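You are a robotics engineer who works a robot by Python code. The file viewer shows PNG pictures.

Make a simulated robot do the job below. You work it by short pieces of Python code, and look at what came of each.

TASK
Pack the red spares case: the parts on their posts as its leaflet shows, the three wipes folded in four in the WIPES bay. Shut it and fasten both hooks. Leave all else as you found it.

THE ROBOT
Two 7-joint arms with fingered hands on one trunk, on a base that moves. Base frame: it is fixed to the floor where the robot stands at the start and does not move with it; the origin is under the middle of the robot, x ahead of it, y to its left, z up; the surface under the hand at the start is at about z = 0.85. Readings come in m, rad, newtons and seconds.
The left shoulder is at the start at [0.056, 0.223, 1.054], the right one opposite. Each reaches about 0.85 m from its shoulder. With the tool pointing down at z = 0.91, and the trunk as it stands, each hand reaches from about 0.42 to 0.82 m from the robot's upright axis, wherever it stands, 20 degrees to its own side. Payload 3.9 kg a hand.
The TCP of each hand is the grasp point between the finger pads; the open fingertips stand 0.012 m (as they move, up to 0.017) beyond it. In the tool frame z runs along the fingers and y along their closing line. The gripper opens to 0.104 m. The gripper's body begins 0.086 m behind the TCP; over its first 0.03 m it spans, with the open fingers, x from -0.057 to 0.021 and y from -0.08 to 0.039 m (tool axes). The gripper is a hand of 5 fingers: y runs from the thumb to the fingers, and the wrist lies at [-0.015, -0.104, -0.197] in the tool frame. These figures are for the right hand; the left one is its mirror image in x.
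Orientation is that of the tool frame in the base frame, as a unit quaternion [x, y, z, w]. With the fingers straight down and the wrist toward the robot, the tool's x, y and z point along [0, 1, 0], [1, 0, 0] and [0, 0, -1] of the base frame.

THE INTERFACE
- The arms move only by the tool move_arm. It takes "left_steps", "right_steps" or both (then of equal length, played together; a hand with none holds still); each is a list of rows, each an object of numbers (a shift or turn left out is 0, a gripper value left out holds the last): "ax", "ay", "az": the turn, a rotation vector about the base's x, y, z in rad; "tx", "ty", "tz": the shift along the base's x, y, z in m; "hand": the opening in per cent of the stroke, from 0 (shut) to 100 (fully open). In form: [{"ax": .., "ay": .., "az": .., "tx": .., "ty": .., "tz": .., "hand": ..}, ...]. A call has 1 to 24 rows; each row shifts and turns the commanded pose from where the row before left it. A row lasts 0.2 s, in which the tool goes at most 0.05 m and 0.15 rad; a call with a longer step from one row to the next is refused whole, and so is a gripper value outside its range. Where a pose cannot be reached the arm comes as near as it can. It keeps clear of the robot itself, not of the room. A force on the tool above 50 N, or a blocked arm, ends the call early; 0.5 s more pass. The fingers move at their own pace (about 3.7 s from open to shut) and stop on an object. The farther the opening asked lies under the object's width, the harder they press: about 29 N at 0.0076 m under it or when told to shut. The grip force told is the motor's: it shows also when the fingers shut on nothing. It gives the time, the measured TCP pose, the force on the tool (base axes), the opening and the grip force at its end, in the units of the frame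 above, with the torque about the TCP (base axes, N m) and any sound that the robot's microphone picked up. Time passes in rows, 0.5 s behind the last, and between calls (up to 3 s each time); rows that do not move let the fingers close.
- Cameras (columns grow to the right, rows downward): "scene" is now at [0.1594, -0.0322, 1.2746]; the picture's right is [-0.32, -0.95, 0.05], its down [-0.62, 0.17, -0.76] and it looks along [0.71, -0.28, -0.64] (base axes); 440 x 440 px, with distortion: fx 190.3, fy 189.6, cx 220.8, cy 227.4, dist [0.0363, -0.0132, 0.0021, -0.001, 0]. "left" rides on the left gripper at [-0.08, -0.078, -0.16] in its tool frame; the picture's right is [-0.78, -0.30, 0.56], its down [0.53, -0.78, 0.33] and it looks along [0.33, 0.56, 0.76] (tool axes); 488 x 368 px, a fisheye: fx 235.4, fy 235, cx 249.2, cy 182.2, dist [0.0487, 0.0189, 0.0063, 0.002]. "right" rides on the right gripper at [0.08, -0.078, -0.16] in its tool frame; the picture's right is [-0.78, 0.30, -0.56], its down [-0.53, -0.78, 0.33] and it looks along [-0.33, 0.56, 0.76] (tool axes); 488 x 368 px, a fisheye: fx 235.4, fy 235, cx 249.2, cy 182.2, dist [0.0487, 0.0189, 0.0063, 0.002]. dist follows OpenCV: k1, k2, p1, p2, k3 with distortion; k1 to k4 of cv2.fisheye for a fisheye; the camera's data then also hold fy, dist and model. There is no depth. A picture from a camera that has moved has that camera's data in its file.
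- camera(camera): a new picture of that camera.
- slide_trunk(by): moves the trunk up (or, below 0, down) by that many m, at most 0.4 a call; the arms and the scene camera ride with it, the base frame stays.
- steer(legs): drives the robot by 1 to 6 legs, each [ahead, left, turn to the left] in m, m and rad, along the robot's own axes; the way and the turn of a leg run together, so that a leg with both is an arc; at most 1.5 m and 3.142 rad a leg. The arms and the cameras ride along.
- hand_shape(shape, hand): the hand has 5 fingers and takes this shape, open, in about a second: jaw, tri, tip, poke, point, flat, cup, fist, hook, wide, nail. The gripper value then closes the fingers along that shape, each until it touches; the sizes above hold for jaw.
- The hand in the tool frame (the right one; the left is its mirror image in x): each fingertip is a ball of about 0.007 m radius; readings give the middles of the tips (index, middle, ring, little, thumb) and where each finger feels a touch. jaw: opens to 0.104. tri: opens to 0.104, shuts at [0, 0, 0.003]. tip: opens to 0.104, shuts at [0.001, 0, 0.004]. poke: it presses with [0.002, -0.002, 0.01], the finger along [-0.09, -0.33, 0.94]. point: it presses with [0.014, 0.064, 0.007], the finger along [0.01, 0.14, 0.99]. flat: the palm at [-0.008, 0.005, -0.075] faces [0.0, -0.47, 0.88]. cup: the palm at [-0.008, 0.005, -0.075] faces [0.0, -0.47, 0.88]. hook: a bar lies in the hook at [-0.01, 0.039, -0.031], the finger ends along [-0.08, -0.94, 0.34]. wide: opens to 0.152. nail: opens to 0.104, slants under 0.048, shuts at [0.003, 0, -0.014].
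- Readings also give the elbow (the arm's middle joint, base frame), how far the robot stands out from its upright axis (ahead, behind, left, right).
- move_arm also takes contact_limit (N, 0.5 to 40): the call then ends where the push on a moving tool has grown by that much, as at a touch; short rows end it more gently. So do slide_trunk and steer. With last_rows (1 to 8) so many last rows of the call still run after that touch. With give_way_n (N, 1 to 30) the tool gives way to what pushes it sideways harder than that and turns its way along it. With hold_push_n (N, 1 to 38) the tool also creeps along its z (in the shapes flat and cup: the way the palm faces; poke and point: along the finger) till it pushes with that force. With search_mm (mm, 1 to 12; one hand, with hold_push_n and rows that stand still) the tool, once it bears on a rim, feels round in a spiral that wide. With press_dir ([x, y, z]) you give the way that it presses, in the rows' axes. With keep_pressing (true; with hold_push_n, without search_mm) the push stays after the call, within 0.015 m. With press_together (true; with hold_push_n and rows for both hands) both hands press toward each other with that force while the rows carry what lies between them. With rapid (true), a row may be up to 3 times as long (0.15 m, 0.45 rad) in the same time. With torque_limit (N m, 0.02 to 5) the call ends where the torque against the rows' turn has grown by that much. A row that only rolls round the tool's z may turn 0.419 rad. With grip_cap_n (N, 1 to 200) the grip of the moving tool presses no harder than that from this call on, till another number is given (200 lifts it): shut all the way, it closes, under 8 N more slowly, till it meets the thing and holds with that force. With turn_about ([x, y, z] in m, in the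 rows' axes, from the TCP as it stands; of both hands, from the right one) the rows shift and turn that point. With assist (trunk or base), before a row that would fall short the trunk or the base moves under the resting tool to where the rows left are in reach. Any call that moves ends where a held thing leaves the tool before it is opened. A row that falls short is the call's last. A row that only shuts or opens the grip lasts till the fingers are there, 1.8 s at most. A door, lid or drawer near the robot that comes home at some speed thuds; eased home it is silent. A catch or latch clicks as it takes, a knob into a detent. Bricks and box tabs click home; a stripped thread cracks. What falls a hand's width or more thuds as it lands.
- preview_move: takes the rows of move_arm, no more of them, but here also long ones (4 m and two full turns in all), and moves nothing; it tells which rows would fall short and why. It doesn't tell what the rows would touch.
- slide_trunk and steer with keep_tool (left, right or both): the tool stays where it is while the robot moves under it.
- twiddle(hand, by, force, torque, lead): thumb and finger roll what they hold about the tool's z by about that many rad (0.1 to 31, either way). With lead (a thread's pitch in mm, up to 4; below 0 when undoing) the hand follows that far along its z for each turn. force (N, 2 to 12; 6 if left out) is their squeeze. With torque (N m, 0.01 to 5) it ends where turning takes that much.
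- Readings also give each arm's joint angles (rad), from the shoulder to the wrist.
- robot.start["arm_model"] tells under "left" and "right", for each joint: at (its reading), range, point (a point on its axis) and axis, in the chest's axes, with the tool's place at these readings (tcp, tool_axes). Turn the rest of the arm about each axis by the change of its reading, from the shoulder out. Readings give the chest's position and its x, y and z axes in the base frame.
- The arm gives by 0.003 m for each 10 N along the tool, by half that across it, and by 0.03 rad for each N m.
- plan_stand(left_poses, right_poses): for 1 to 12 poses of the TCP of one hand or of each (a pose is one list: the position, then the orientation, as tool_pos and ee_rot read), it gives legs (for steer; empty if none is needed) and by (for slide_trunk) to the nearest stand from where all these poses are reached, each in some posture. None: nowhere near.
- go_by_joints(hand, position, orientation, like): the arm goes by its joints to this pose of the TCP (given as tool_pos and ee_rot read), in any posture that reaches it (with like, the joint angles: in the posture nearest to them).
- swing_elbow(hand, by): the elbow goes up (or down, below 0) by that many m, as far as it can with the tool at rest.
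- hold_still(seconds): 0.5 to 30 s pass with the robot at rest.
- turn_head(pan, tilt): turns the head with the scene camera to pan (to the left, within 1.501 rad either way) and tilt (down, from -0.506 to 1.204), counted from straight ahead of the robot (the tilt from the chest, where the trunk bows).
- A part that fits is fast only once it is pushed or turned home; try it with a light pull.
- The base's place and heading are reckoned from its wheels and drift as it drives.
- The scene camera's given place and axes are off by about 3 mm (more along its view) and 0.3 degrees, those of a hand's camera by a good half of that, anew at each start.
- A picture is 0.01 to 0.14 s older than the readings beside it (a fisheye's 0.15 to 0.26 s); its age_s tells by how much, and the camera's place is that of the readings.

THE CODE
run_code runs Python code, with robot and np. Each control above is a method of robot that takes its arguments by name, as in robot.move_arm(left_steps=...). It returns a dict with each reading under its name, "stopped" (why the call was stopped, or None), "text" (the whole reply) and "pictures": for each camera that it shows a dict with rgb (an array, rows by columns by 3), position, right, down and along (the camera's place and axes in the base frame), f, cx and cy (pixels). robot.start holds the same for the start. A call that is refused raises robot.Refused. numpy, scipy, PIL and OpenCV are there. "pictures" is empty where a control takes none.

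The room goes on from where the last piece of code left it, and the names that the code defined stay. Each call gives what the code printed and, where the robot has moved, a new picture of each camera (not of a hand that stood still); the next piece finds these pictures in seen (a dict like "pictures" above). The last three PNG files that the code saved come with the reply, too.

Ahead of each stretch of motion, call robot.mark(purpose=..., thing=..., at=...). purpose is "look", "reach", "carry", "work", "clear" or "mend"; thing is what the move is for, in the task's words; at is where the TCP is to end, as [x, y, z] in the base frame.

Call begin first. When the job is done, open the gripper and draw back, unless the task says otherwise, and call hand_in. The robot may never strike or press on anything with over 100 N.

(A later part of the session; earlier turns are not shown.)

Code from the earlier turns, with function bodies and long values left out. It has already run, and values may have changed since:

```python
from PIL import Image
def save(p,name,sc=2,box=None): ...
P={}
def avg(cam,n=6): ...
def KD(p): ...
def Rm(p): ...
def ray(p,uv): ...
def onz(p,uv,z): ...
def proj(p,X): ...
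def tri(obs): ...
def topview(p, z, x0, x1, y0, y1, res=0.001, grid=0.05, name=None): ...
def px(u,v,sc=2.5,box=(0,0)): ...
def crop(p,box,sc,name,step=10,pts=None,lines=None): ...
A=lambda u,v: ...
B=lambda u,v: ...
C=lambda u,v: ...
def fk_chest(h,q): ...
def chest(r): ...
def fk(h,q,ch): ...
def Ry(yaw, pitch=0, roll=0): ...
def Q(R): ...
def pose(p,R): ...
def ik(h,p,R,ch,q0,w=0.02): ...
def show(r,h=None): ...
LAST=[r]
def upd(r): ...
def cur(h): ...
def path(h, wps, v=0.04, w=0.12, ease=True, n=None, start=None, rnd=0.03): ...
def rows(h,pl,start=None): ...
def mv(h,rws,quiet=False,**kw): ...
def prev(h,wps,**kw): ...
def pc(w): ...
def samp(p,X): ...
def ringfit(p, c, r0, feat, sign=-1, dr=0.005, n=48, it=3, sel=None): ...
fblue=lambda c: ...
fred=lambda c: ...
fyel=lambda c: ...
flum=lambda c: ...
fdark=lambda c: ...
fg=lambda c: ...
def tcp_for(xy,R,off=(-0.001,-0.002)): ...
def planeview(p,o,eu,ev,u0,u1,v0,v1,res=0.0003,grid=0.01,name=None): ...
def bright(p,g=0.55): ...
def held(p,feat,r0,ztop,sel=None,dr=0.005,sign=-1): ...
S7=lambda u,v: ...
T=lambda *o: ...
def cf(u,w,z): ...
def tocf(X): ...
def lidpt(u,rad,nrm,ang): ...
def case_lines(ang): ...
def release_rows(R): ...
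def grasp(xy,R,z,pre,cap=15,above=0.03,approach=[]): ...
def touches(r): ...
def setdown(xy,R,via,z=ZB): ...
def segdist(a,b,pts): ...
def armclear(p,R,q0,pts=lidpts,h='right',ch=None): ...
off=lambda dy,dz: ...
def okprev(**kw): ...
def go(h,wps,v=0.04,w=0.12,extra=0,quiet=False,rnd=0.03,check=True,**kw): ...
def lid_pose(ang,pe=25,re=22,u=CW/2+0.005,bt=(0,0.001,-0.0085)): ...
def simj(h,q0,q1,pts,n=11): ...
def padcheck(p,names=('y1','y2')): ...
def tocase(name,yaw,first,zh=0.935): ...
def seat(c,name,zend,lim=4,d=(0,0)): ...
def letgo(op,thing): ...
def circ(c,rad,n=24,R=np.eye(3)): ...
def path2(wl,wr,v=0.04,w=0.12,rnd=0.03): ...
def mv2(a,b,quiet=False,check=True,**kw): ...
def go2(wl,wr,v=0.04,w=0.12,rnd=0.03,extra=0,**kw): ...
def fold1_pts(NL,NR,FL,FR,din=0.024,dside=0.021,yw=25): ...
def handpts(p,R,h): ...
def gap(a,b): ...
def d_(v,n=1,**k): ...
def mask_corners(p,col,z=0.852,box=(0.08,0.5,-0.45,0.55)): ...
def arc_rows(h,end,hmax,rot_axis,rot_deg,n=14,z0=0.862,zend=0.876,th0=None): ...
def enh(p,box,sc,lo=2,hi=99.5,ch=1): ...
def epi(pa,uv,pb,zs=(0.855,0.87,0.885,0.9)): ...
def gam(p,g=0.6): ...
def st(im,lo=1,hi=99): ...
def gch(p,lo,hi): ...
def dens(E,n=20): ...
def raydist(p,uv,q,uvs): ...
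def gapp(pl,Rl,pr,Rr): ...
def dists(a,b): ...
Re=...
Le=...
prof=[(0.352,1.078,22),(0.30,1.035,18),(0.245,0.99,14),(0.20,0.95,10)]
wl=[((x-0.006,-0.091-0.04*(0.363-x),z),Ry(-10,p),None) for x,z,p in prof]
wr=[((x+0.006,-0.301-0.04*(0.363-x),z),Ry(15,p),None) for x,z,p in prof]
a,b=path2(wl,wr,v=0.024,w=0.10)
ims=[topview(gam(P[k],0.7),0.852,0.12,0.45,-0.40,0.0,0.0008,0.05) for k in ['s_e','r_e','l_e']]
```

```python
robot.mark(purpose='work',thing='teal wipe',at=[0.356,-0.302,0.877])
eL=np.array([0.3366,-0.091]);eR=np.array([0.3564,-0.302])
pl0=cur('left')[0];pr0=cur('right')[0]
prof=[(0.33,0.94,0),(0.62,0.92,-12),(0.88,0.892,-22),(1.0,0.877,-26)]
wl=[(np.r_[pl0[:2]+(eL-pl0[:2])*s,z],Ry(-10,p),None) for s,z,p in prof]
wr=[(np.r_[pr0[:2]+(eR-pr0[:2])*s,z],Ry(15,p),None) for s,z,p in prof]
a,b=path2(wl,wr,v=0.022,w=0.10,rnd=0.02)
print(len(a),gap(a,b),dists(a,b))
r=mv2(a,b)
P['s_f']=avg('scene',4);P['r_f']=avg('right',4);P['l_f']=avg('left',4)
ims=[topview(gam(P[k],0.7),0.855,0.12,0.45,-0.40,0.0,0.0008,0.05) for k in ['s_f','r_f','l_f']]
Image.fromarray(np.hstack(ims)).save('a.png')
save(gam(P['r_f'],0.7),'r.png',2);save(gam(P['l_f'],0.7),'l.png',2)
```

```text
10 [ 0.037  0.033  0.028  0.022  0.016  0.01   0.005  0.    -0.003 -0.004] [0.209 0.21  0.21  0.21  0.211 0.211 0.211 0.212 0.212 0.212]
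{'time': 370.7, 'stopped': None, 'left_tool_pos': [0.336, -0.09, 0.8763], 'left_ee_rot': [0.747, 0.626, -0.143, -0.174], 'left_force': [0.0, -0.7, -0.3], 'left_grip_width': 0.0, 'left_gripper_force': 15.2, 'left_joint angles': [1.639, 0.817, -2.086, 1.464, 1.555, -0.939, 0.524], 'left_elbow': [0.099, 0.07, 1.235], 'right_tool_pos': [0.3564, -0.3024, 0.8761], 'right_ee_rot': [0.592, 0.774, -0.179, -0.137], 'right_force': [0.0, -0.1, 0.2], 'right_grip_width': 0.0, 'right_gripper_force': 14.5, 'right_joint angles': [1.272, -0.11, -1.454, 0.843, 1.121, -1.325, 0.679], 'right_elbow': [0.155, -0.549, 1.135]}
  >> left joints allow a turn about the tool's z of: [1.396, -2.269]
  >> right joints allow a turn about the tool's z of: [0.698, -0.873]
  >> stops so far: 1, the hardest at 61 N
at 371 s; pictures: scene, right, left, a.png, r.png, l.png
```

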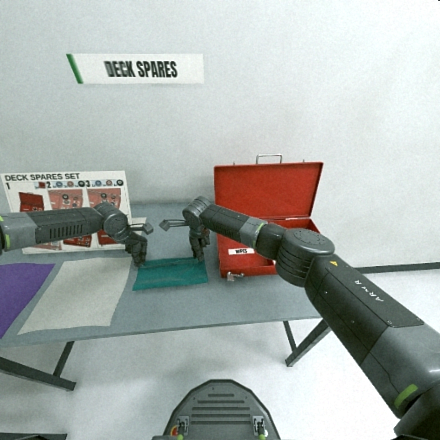

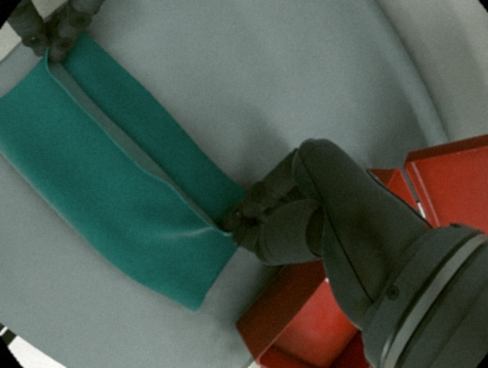

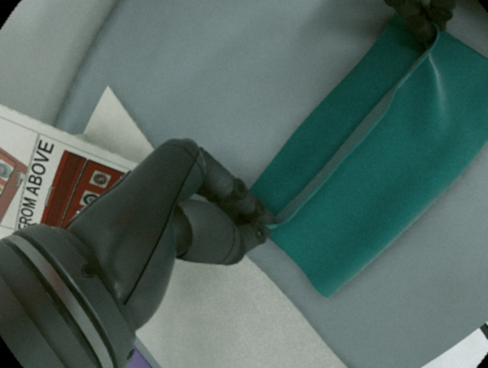

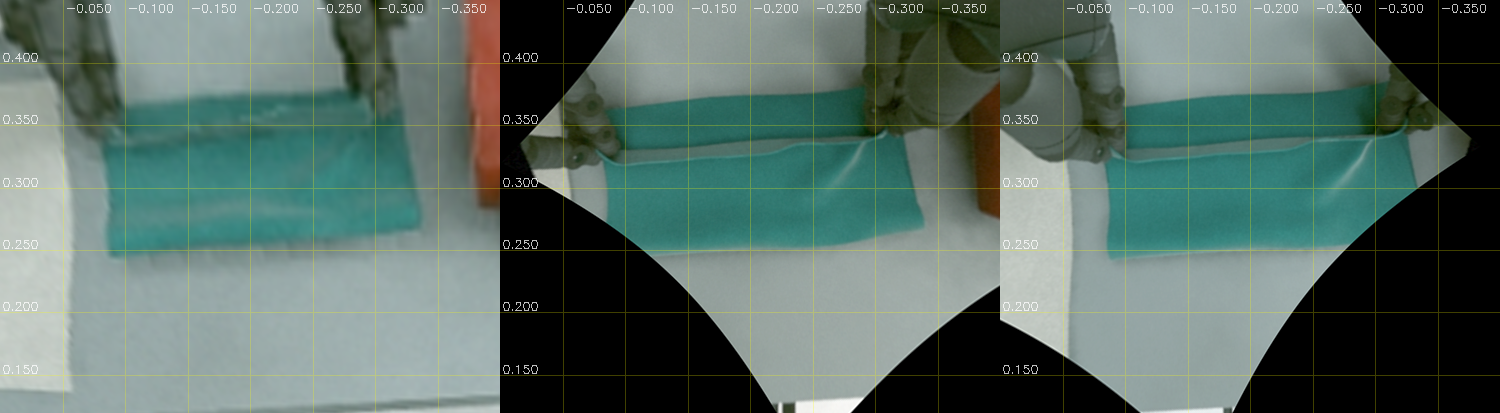

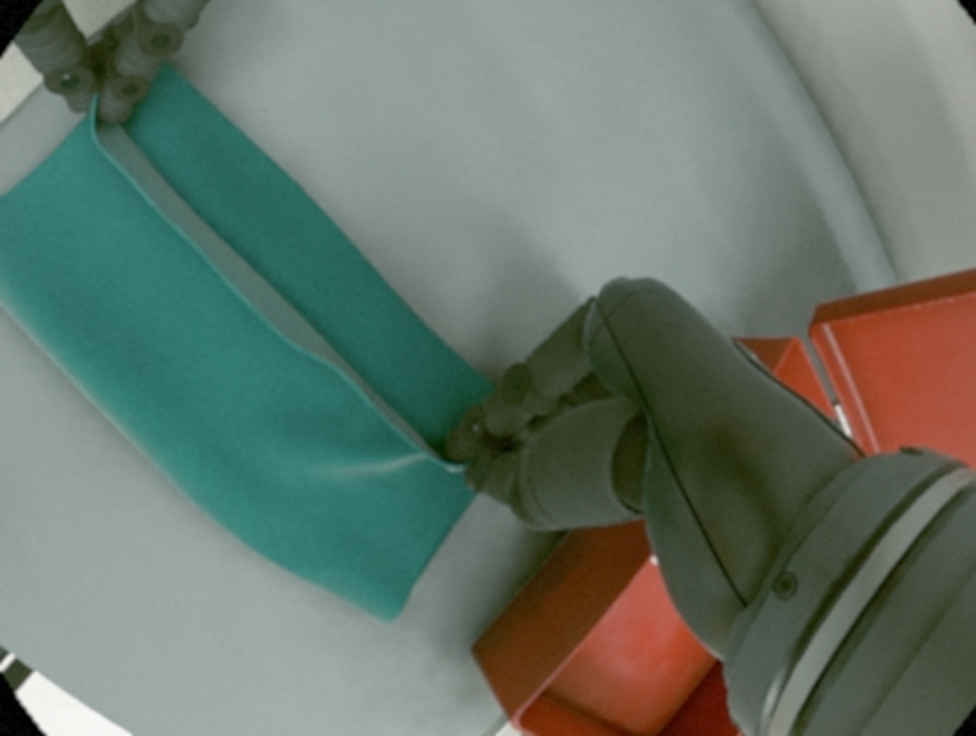

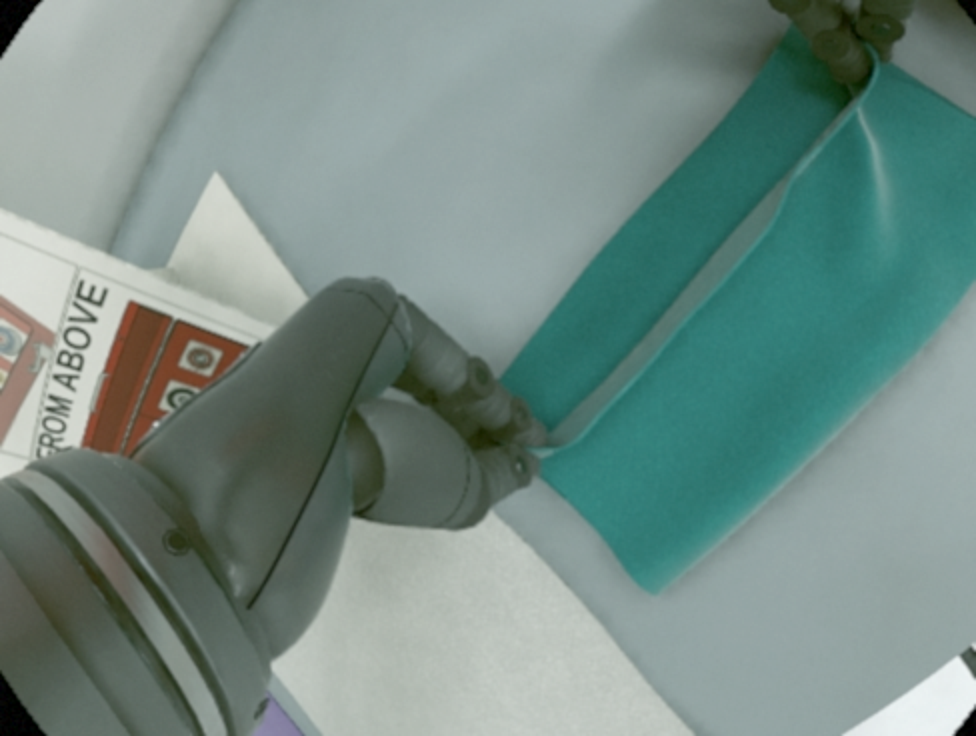

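```python
robot.mark(purpose='clear',thing='teal wipe',at=[0.355,-0.30,0.92])
o=[{'hand':pc(0.034)}]
r=mv2(o,o,quiet=True)
pl0,Rl0=cur('left');pr0,Rr0=cur('right')
robot.mark(purpose='reach',thing='teal wipe',at=[0.335,-0.31,0.915])
wl=[(pl0+[0.012,0.003,0.04],Ry(-16,-20),None),((0.34,-0.13,0.95),Ry(-45,-10),None),((0.335,-0.29,0.925),Ry(-84,-3),None)]
wr=[(pr0+[0.012,-0.003,0.045],Ry(18,-20),None),((0.33,-0.40,0.99),Ry(25,-8),None),((0.24,-0.50,0.99),Ry(38,5),None)]
a,b=path2(wl,wr,v=0.04,w=0.13)
g=gap(a,b);print(len(a),g);assert g.min()>-0.003
r=mv2(a,b)
P['s_g']=avg('scene',4);P['r_g']=avg('right',4);P['l_g']=avg('left',4)
ims=[topview(gam(P[k],0.7),0.853,0.2,0.45,-0.40,-0.03,0.0007,0.02) for k in ['s_g','r_g','l_g']]
Image.fromarray(np.hstack(ims)).save('a.png')
save(gam(P['r_g'],0.7),'r.png',2);save(gam(P['l_g'],0.7),'l.png',2)
```

```text
13 [0.005 0.019 0.037 0.06  0.087 0.113 0.132 0.149 0.159 0.154 0.151 0.15  0.15 ]
{'time': 376.0, 'stopped': None, 'left_tool_pos': [0.3344, -0.2916, 0.925], 'left_ee_rot': [0.998, 0.051, -0.001, -0.027], 'left_force': [-0.1, 0.3, 0.0], 'left_grip_width': 0.0338, 'left_gripper_force': 0.1, 'left_joint angles': [1.508, 0.623, -1.785, 1.47, 1.96, -0.843, -0.792], 'left_elbow': [0.137, 0.017, 1.207], 'right_tool_pos': [0.2394, -0.5003, 0.9905], 'right_ee_rot': [0.438, 0.898, 0.04, 0.02], 'right_force': [0.0, -0.7, -0.1], 'right_grip_width': 0.0342, 'right_gripper_force': 0.0, 'right_joint angles': [1.26, 0.979, -1.398, 2.239, 0.941, -0.997, 0.674], 'right_elbow': [0.027, -0.863, 1.172]}
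  >> left joints allow a turn about the tool's z of: [2.269, -0.349]
  >> right joints allow a turn about the tool's z of: [2.094, -3.665]
  >> stops so far: 1, the hardest at 61 N
at 376 s; pictures: scene, right, left, a.png, r.png, l.png
```

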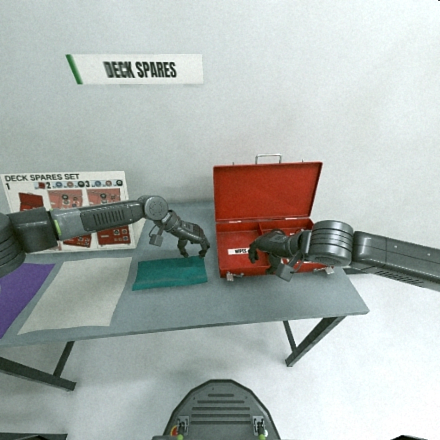

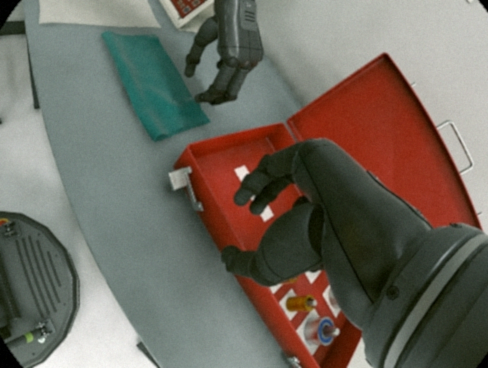

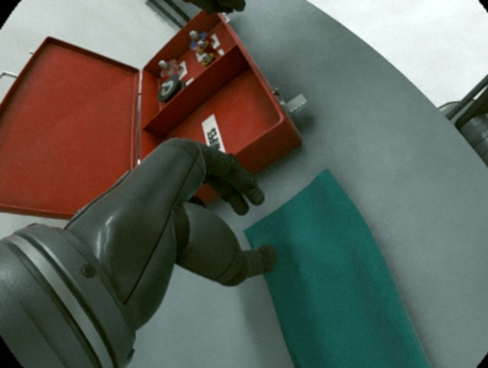

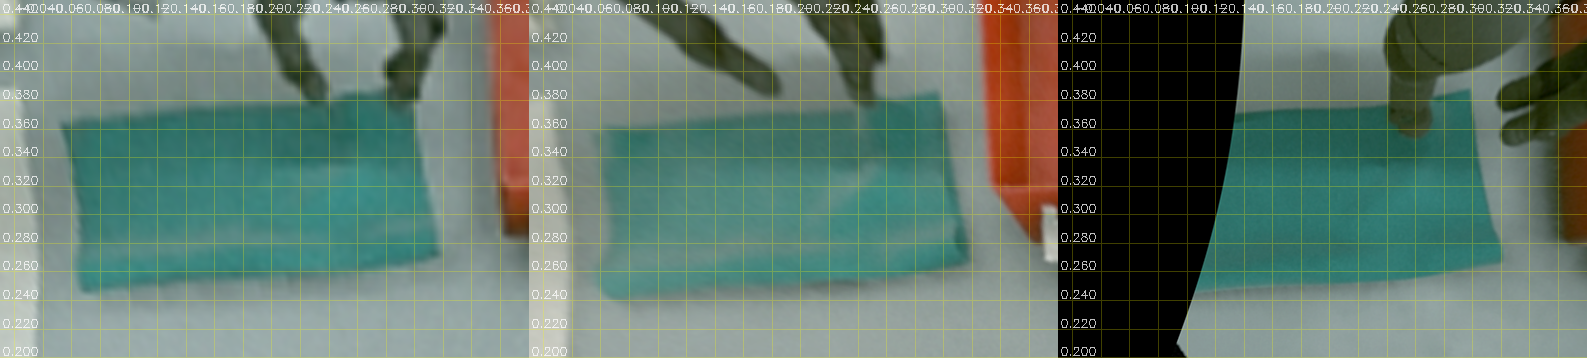

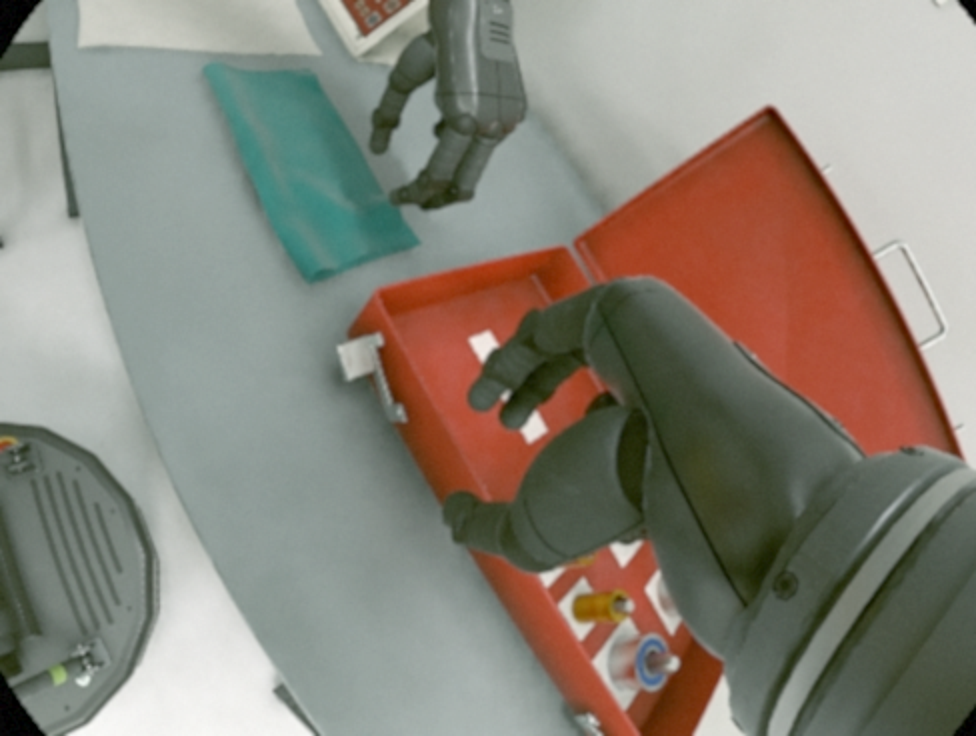

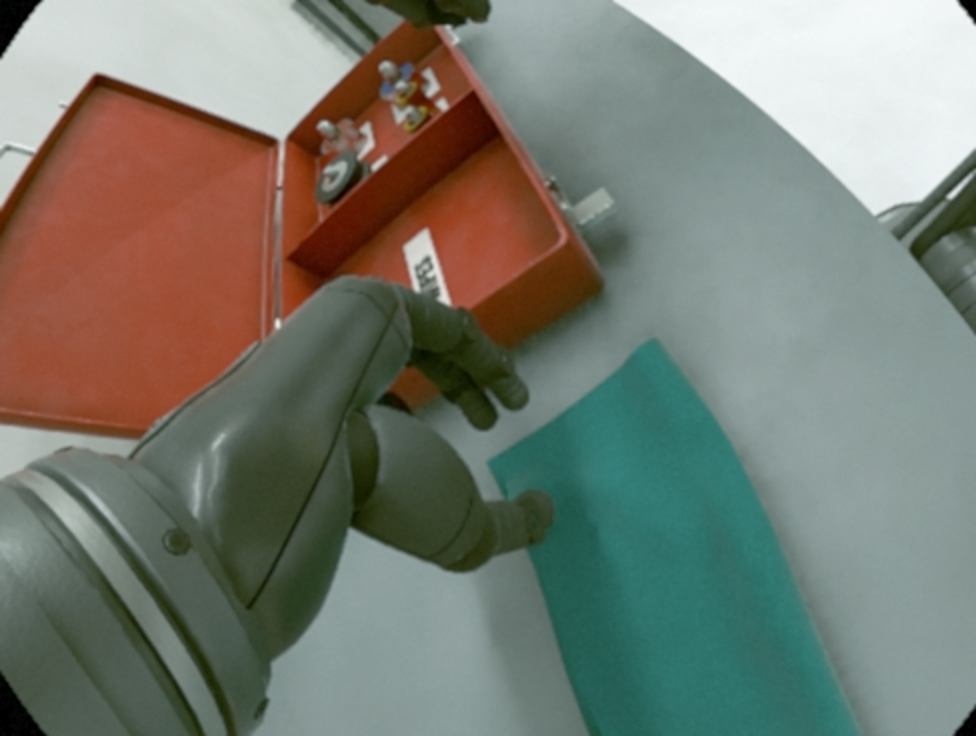

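```python
for uv in [(244.5,231),(262,220),(280,207.5),(300,191),(327,169.5)]: print(uv,onz(P['l_g'],uv,0.854).round(4))
crop(gch(P['l_g'],50,130),(230,155,345,260),8,'l.png',step=10)
crop(gch(P['r_g'],50,140),(135,95,225,150),10,'r.png',step=10)
print(LAST[0]['left_fingertips'])
```

```text
(244.5, 231) [ 0.3853 -0.316   0.854 ]
(262, 220) [ 0.3588 -0.3195  0.854 ]
(280, 207.5) [ 0.3329 -0.3238  0.854 ]
(300, 191) [ 0.3044 -0.3309  0.854 ]
(327, 169.5) [ 0.2676 -0.3389  0.854 ]
[[-0.0092, 0.0237, 0.0041], [0.0093, 0.0243, 0.0038], [0.0245, -0.0066, -0.0553], [0.0375, -0.0082, -0.0617], [-0.0001, -0.0252, 0.0031]]
at 376 s; pictures: l.png, r.png
```

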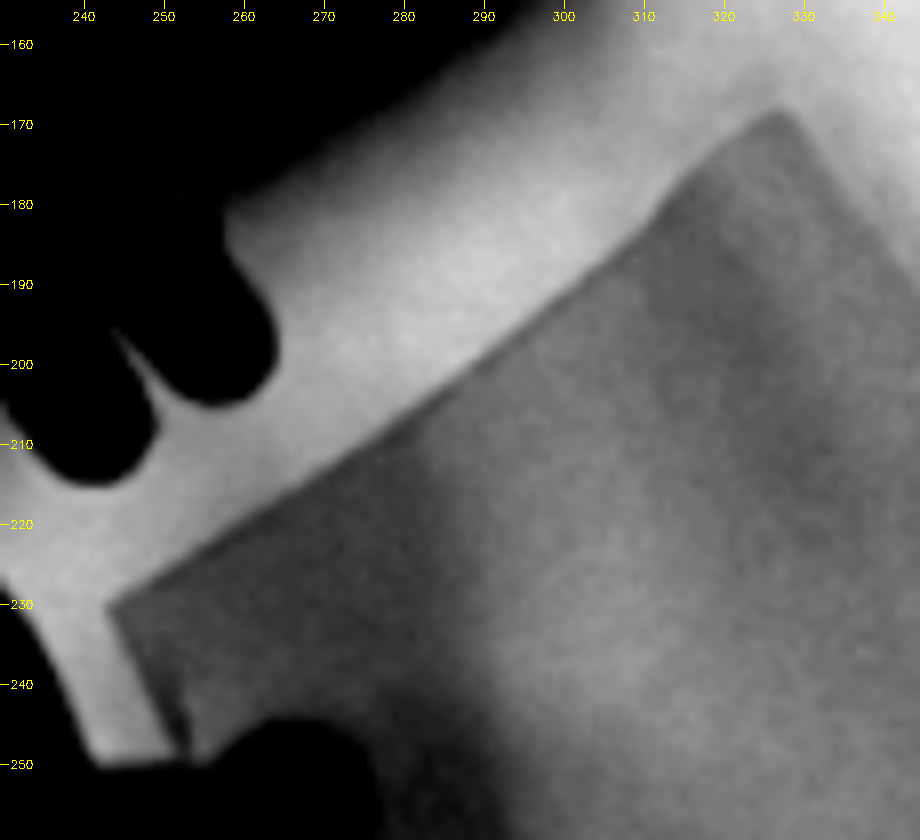

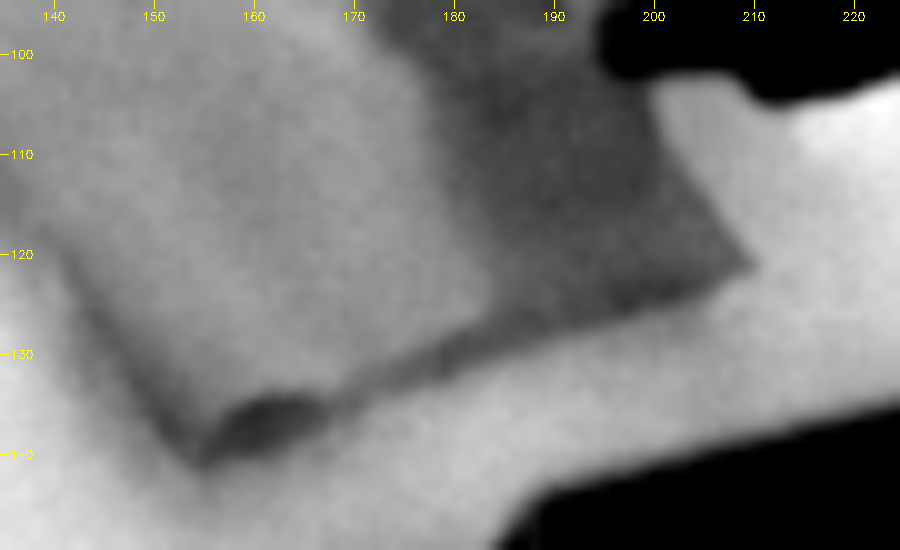

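```python
robot.mark(purpose='reach',thing='teal wipe',at=[0.336,-0.310,0.862])
Rg=Ry(-82,-2.5);u=Rg[:,1].copy();u[2]=0;u/=np.linalg.norm(u)
r=go('left',[((0.3345,-0.3105,0.89),Rg,None),((0.3345,-0.3105,0.8645),Rg,None)],v=0.022,rnd=0.015,quiet=True)
rw=[{'tx':0}]*4+d_(-u*0.014,5,hand=0)+[{'hand':0}]
r=mv('left',rw,hold_push_n=3.5,grip_cap_n=15)
print(r['left_fingertips'])
P['r_h']=avg('right',6);P['l_h']=avg('left',6)
crop(gam(P['l_h'],0.7),(210,160,370,300),6,'l.png',step=20)
crop(gam(P['r_h'],0.7),(125,60,235,150),9,'r.png',step=20)
```

```text
{'time': 380.2, 'stopped': None, 'left_tool_pos': [0.3323, -0.2975, 0.8637], 'left_ee_rot': [0.997, 0.07, -0.002, -0.022], 'left_force': [0.0, -0.7, 4.5], 'left_grip_width': 0.0, 'left_gripper_force': 2.8, 'left_joint angles': [1.377, 0.586, -1.78, 1.403, 1.901, -0.75, -0.806], 'left_elbow': [0.138, 0.007, 1.17]}
  >> left joints allow a turn about the tool's z of: [2.094, -0.175]
  >> stops so far: 1, the hardest at 61 N
[[-0.0095, 0.0072, 0.0052], [0.0078, 0.0065, 0.005], [0.0245, -0.0066, -0.0553], [0.0375, -0.0082, -0.0617], [0.0013, -0.0108, 0.0046]]
at 381 s; pictures: scene, left, l.png, r.png
```

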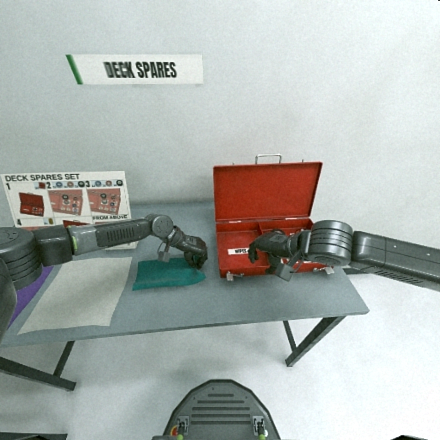

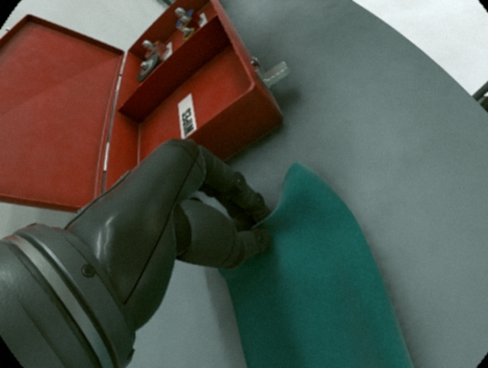

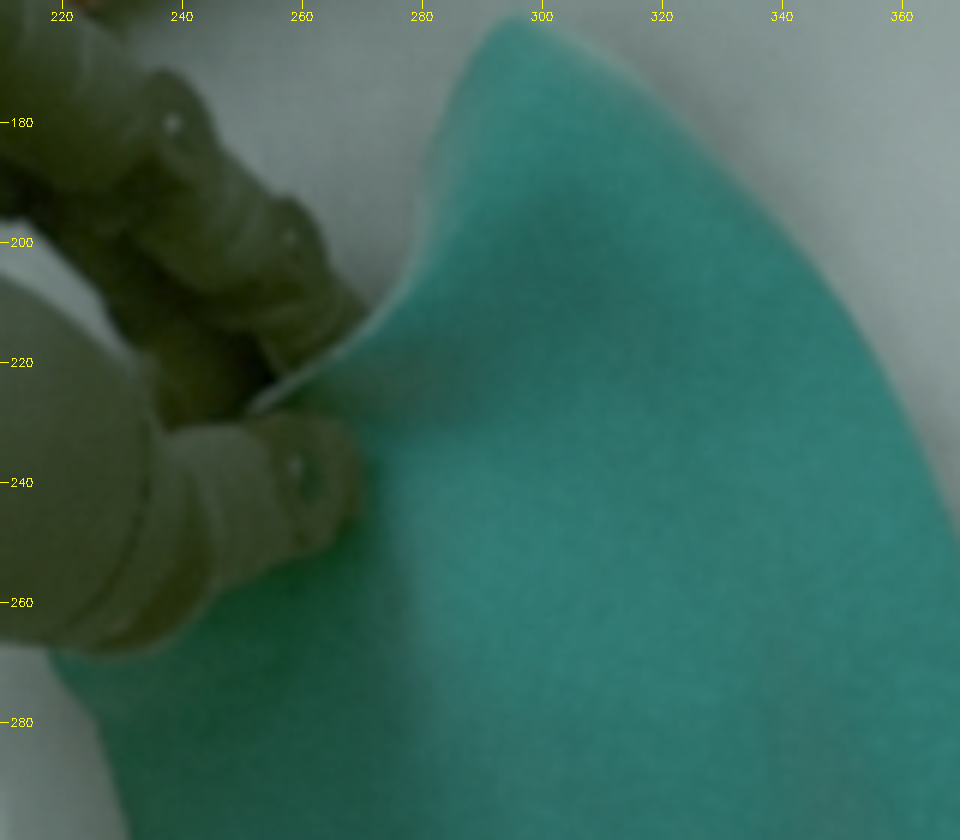

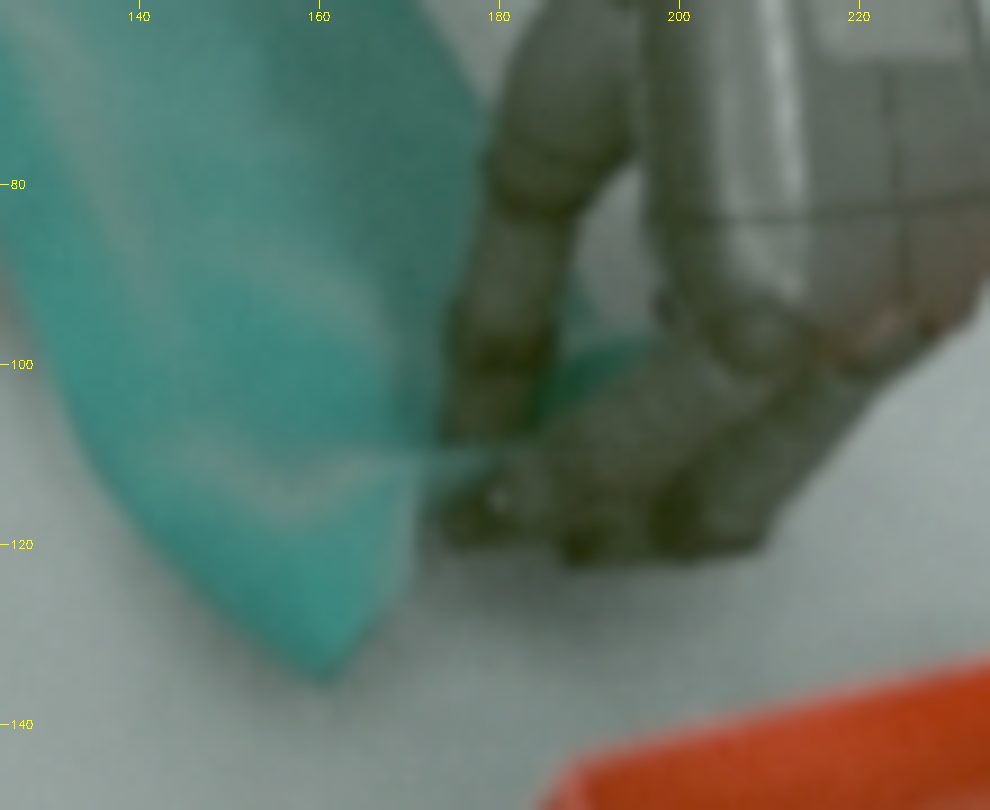

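```python
robot.mark(purpose='work',thing='teal wipe',at=[0.314,-0.107,0.882])
ax_=np.array([np.cos(np.radians(8)),np.sin(np.radians(8)),0])
rw=arc_rows('left',(0.314,-0.107),0.078,ax_,-32,n=14,zend=0.882)
okprev(left_steps=rw)
r=mv('left',[{'tx':0}]+rw[:4]);print(r['left_fingertips'])
P['r_i']=avg('right',6);P['l_i']=avg('left',6);P['s_i']=avg('scene',4)
crop(gam(P['l_i'],0.7),(200,160,420,368),4.5,'l.png',step=20)
crop(gam(P['r_i'],0.7),(95,20,235,150),7,'r.png',step=20)
crop(gam(P['s_i'],0.7),(120,230,220,300),9,'s.png',step=20)
```

```text
{'time': 382.4, 'stopped': None, 'left_tool_pos': [0.33, -0.2641, 0.9174], 'left_ee_rot': [0.996, 0.069, 0.003, 0.057], 'left_force': [-0.2, 0.2, -0.6], 'left_grip_width': 0.0, 'left_gripper_force': 15.0, 'left_joint angles': [1.347, 0.77, -1.625, 1.503, 2.039, -0.801, -0.967], 'left_elbow': [0.104, 0.056, 1.173]}
  >> left joints allow a turn about the tool's z of: [2.269, -0.349]
  >> stops so far: 1, the hardest at 61 N
[[-0.0112, 0.0066, 0.0054], [0.0085, 0.0059, 0.0047], [0.0245, -0.0044, -0.065], [0.0373, -0.0049, -0.0698], [0.0004, -0.0098, 0.0037]]
at 383 s; pictures: scene, left, l.png, r.png, s.png
```

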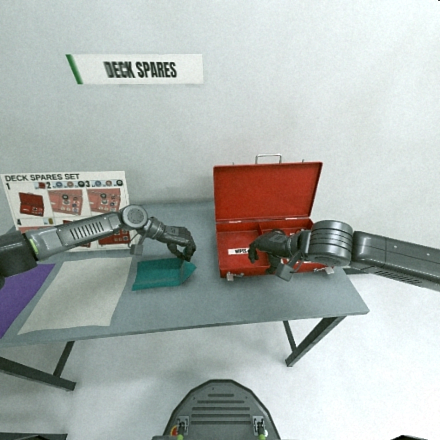

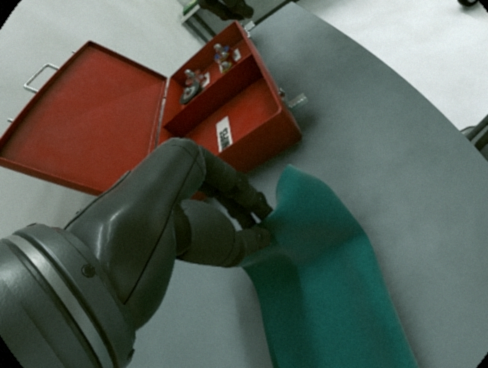

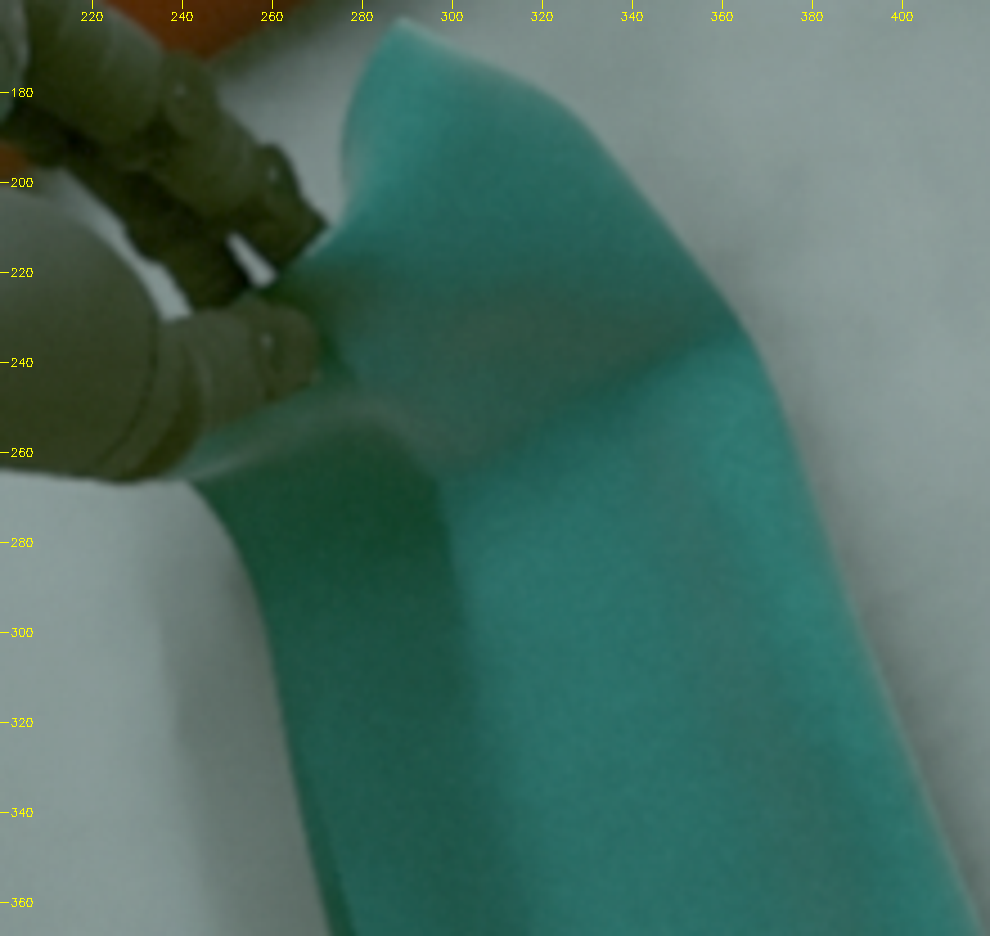

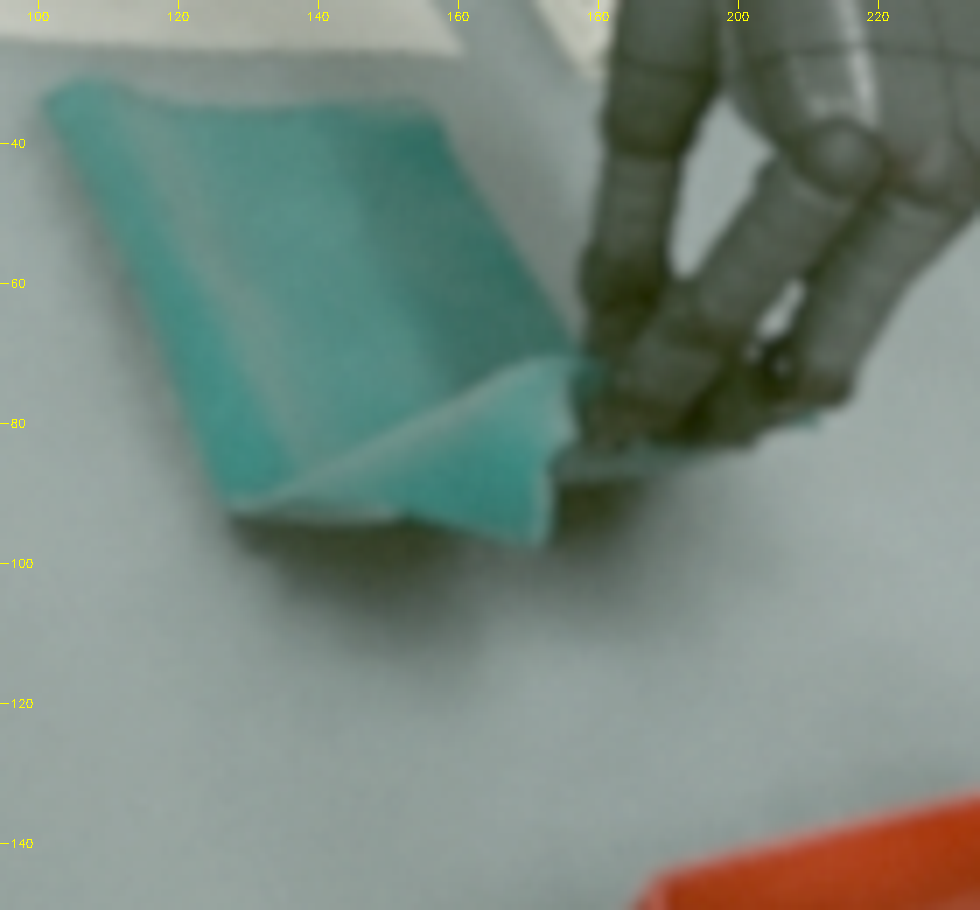

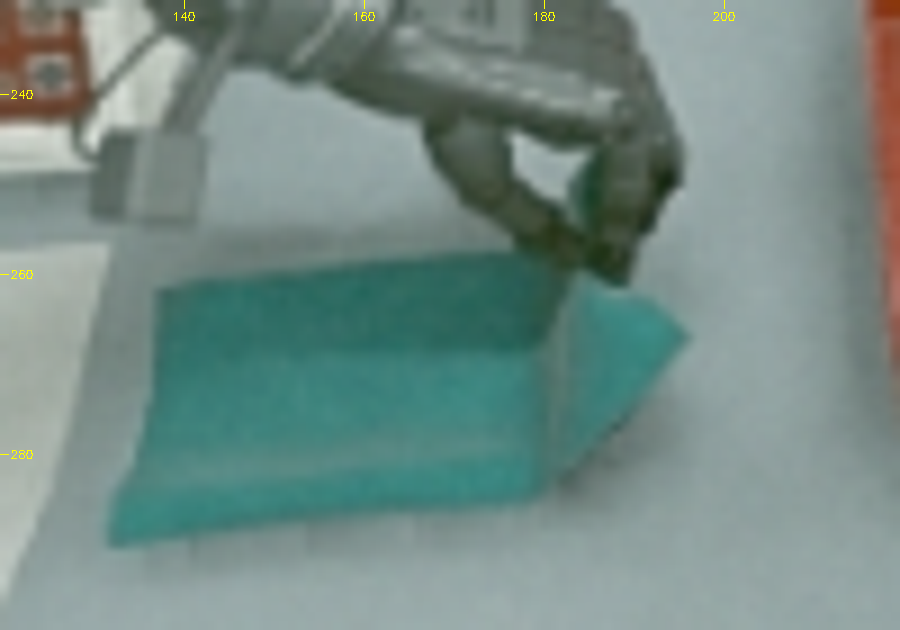

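```python
r=mv('left',rw[4:])
P['r_j']=avg('right',6);P['l_j']=avg('left',6);P['s_j']=avg('scene',4)
crop(gam(P['l_j'],0.7),(180,140,420,368),4,'l.png',step=20)
crop(gam(P['r_j'],0.7),(85,0,205,110),8,'r.png',step=20)
ims=[topview(gam(P[k],0.7),0.858,0.2,0.42,-0.27,-0.03,0.0005,0.02) for k in ['s_j','r_j','l_j']]
Image.fromarray(np.hstack(ims)).save('a.png')
```

```text
{'time': 385.5, 'stopped': None, 'left_tool_pos': [0.3143, -0.1052, 0.8793], 'left_ee_rot': [0.964, 0.068, 0.018, 0.255], 'left_force': [-0.1, 0.2, -0.4], 'left_grip_width': 0.0, 'left_gripper_force': 14.9, 'left_joint angles': [0.855, 0.97, -1.148, 1.129, 2.548, -1.182, -1.787], 'left_elbow': [0.018, 0.105, 1.106]}
  >> left joints allow a turn about the tool's z of: [1.571, -1.047]
  >> stops so far: 1, the hardest at 61 N
at 386 s; pictures: scene, left, l.png, r.png, a.png
```

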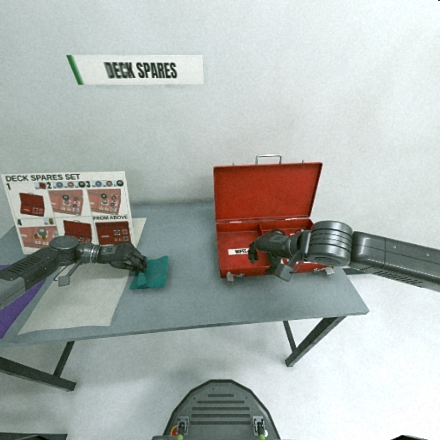

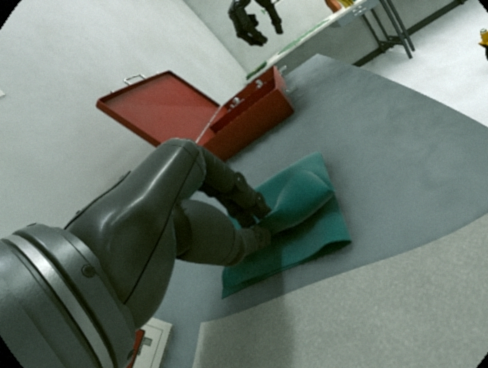

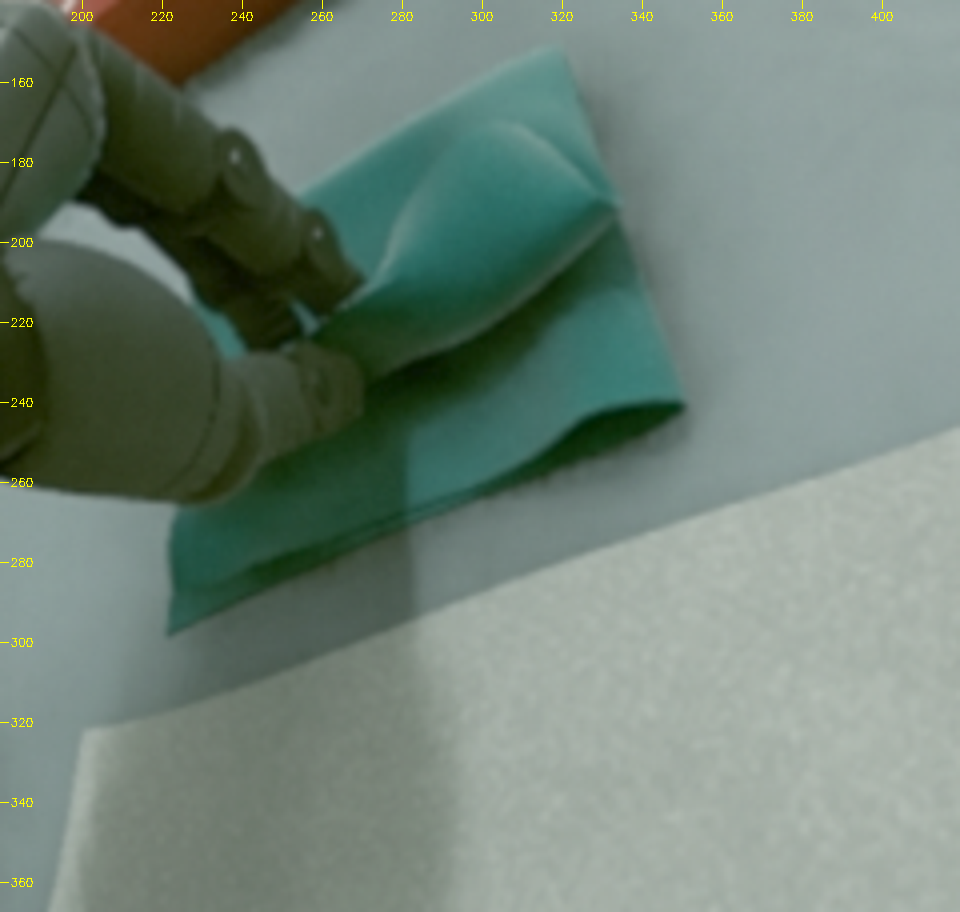

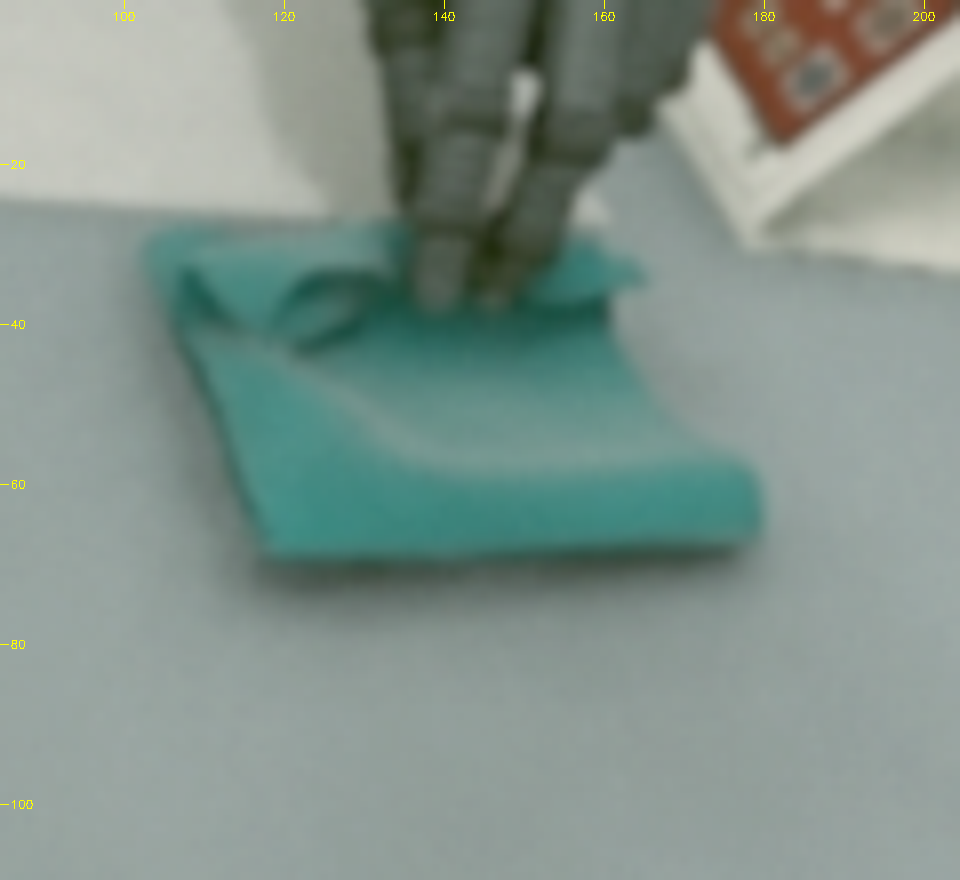

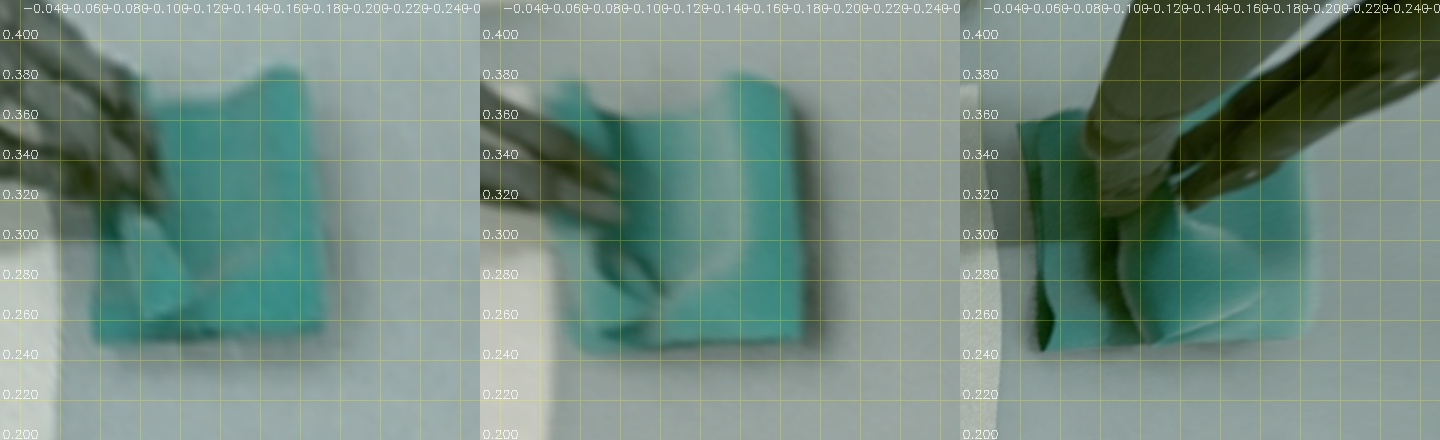

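```python
robot.mark(purpose='clear',thing='teal wipe',at=[0.30,-0.03,0.96])
p0,R0l=cur('left')
rw=[dict(ty=0.001,tz=0.002,hand=pc(0.028))]*3+[dict(ty=0.002,tz=0.002)]
r=mv('left',rw,quiet=True)
r=go('left',[(p0+[-0.003,0.045,0.02],Ry(-82,32),None),((0.295,-0.02,0.95),Ry(-70,22),None)],v=0.025,rnd=0.015)
P['r_k']=avg('right',6);P['l_k']=avg('left',6);P['s_k']=avg('scene',4)
save(gam(P['l_k'],0.7),'l.png',2)
crop(gam(P['r_k'],0.7),(85,0,205,110),8,'r.png',step=20)
ims=[topview(gam(P[k],0.7),0.858,0.2,0.42,-0.27,-0.03,0.0005,0.02) for k in ['s_k','r_k','l_k']]
Image.fromarray(np.hstack(ims)).save('a.png')
```

```text
{'time': 388.5, 'stopped': None, 'left_tool_pos': [0.2945, -0.0195, 0.9505], 'left_ee_rot': [0.966, 0.17, 0.032, 0.19], 'left_force': [0.0, 0.0, 0.0], 'left_grip_width': 0.0295, 'left_gripper_force': 0.0, 'left_joint angles': [0.815, 1.265, -1.004, 1.377, 2.464, -1.089, -1.527], 'left_elbow': [-0.046, 0.154, 1.161]}
  >> left joints allow a turn about the tool's z of: [1.92, -0.698]
  >> stops so far: 1, the hardest at 61 N
at 389 s; pictures: scene, left, l.png, r.png, a.png
```

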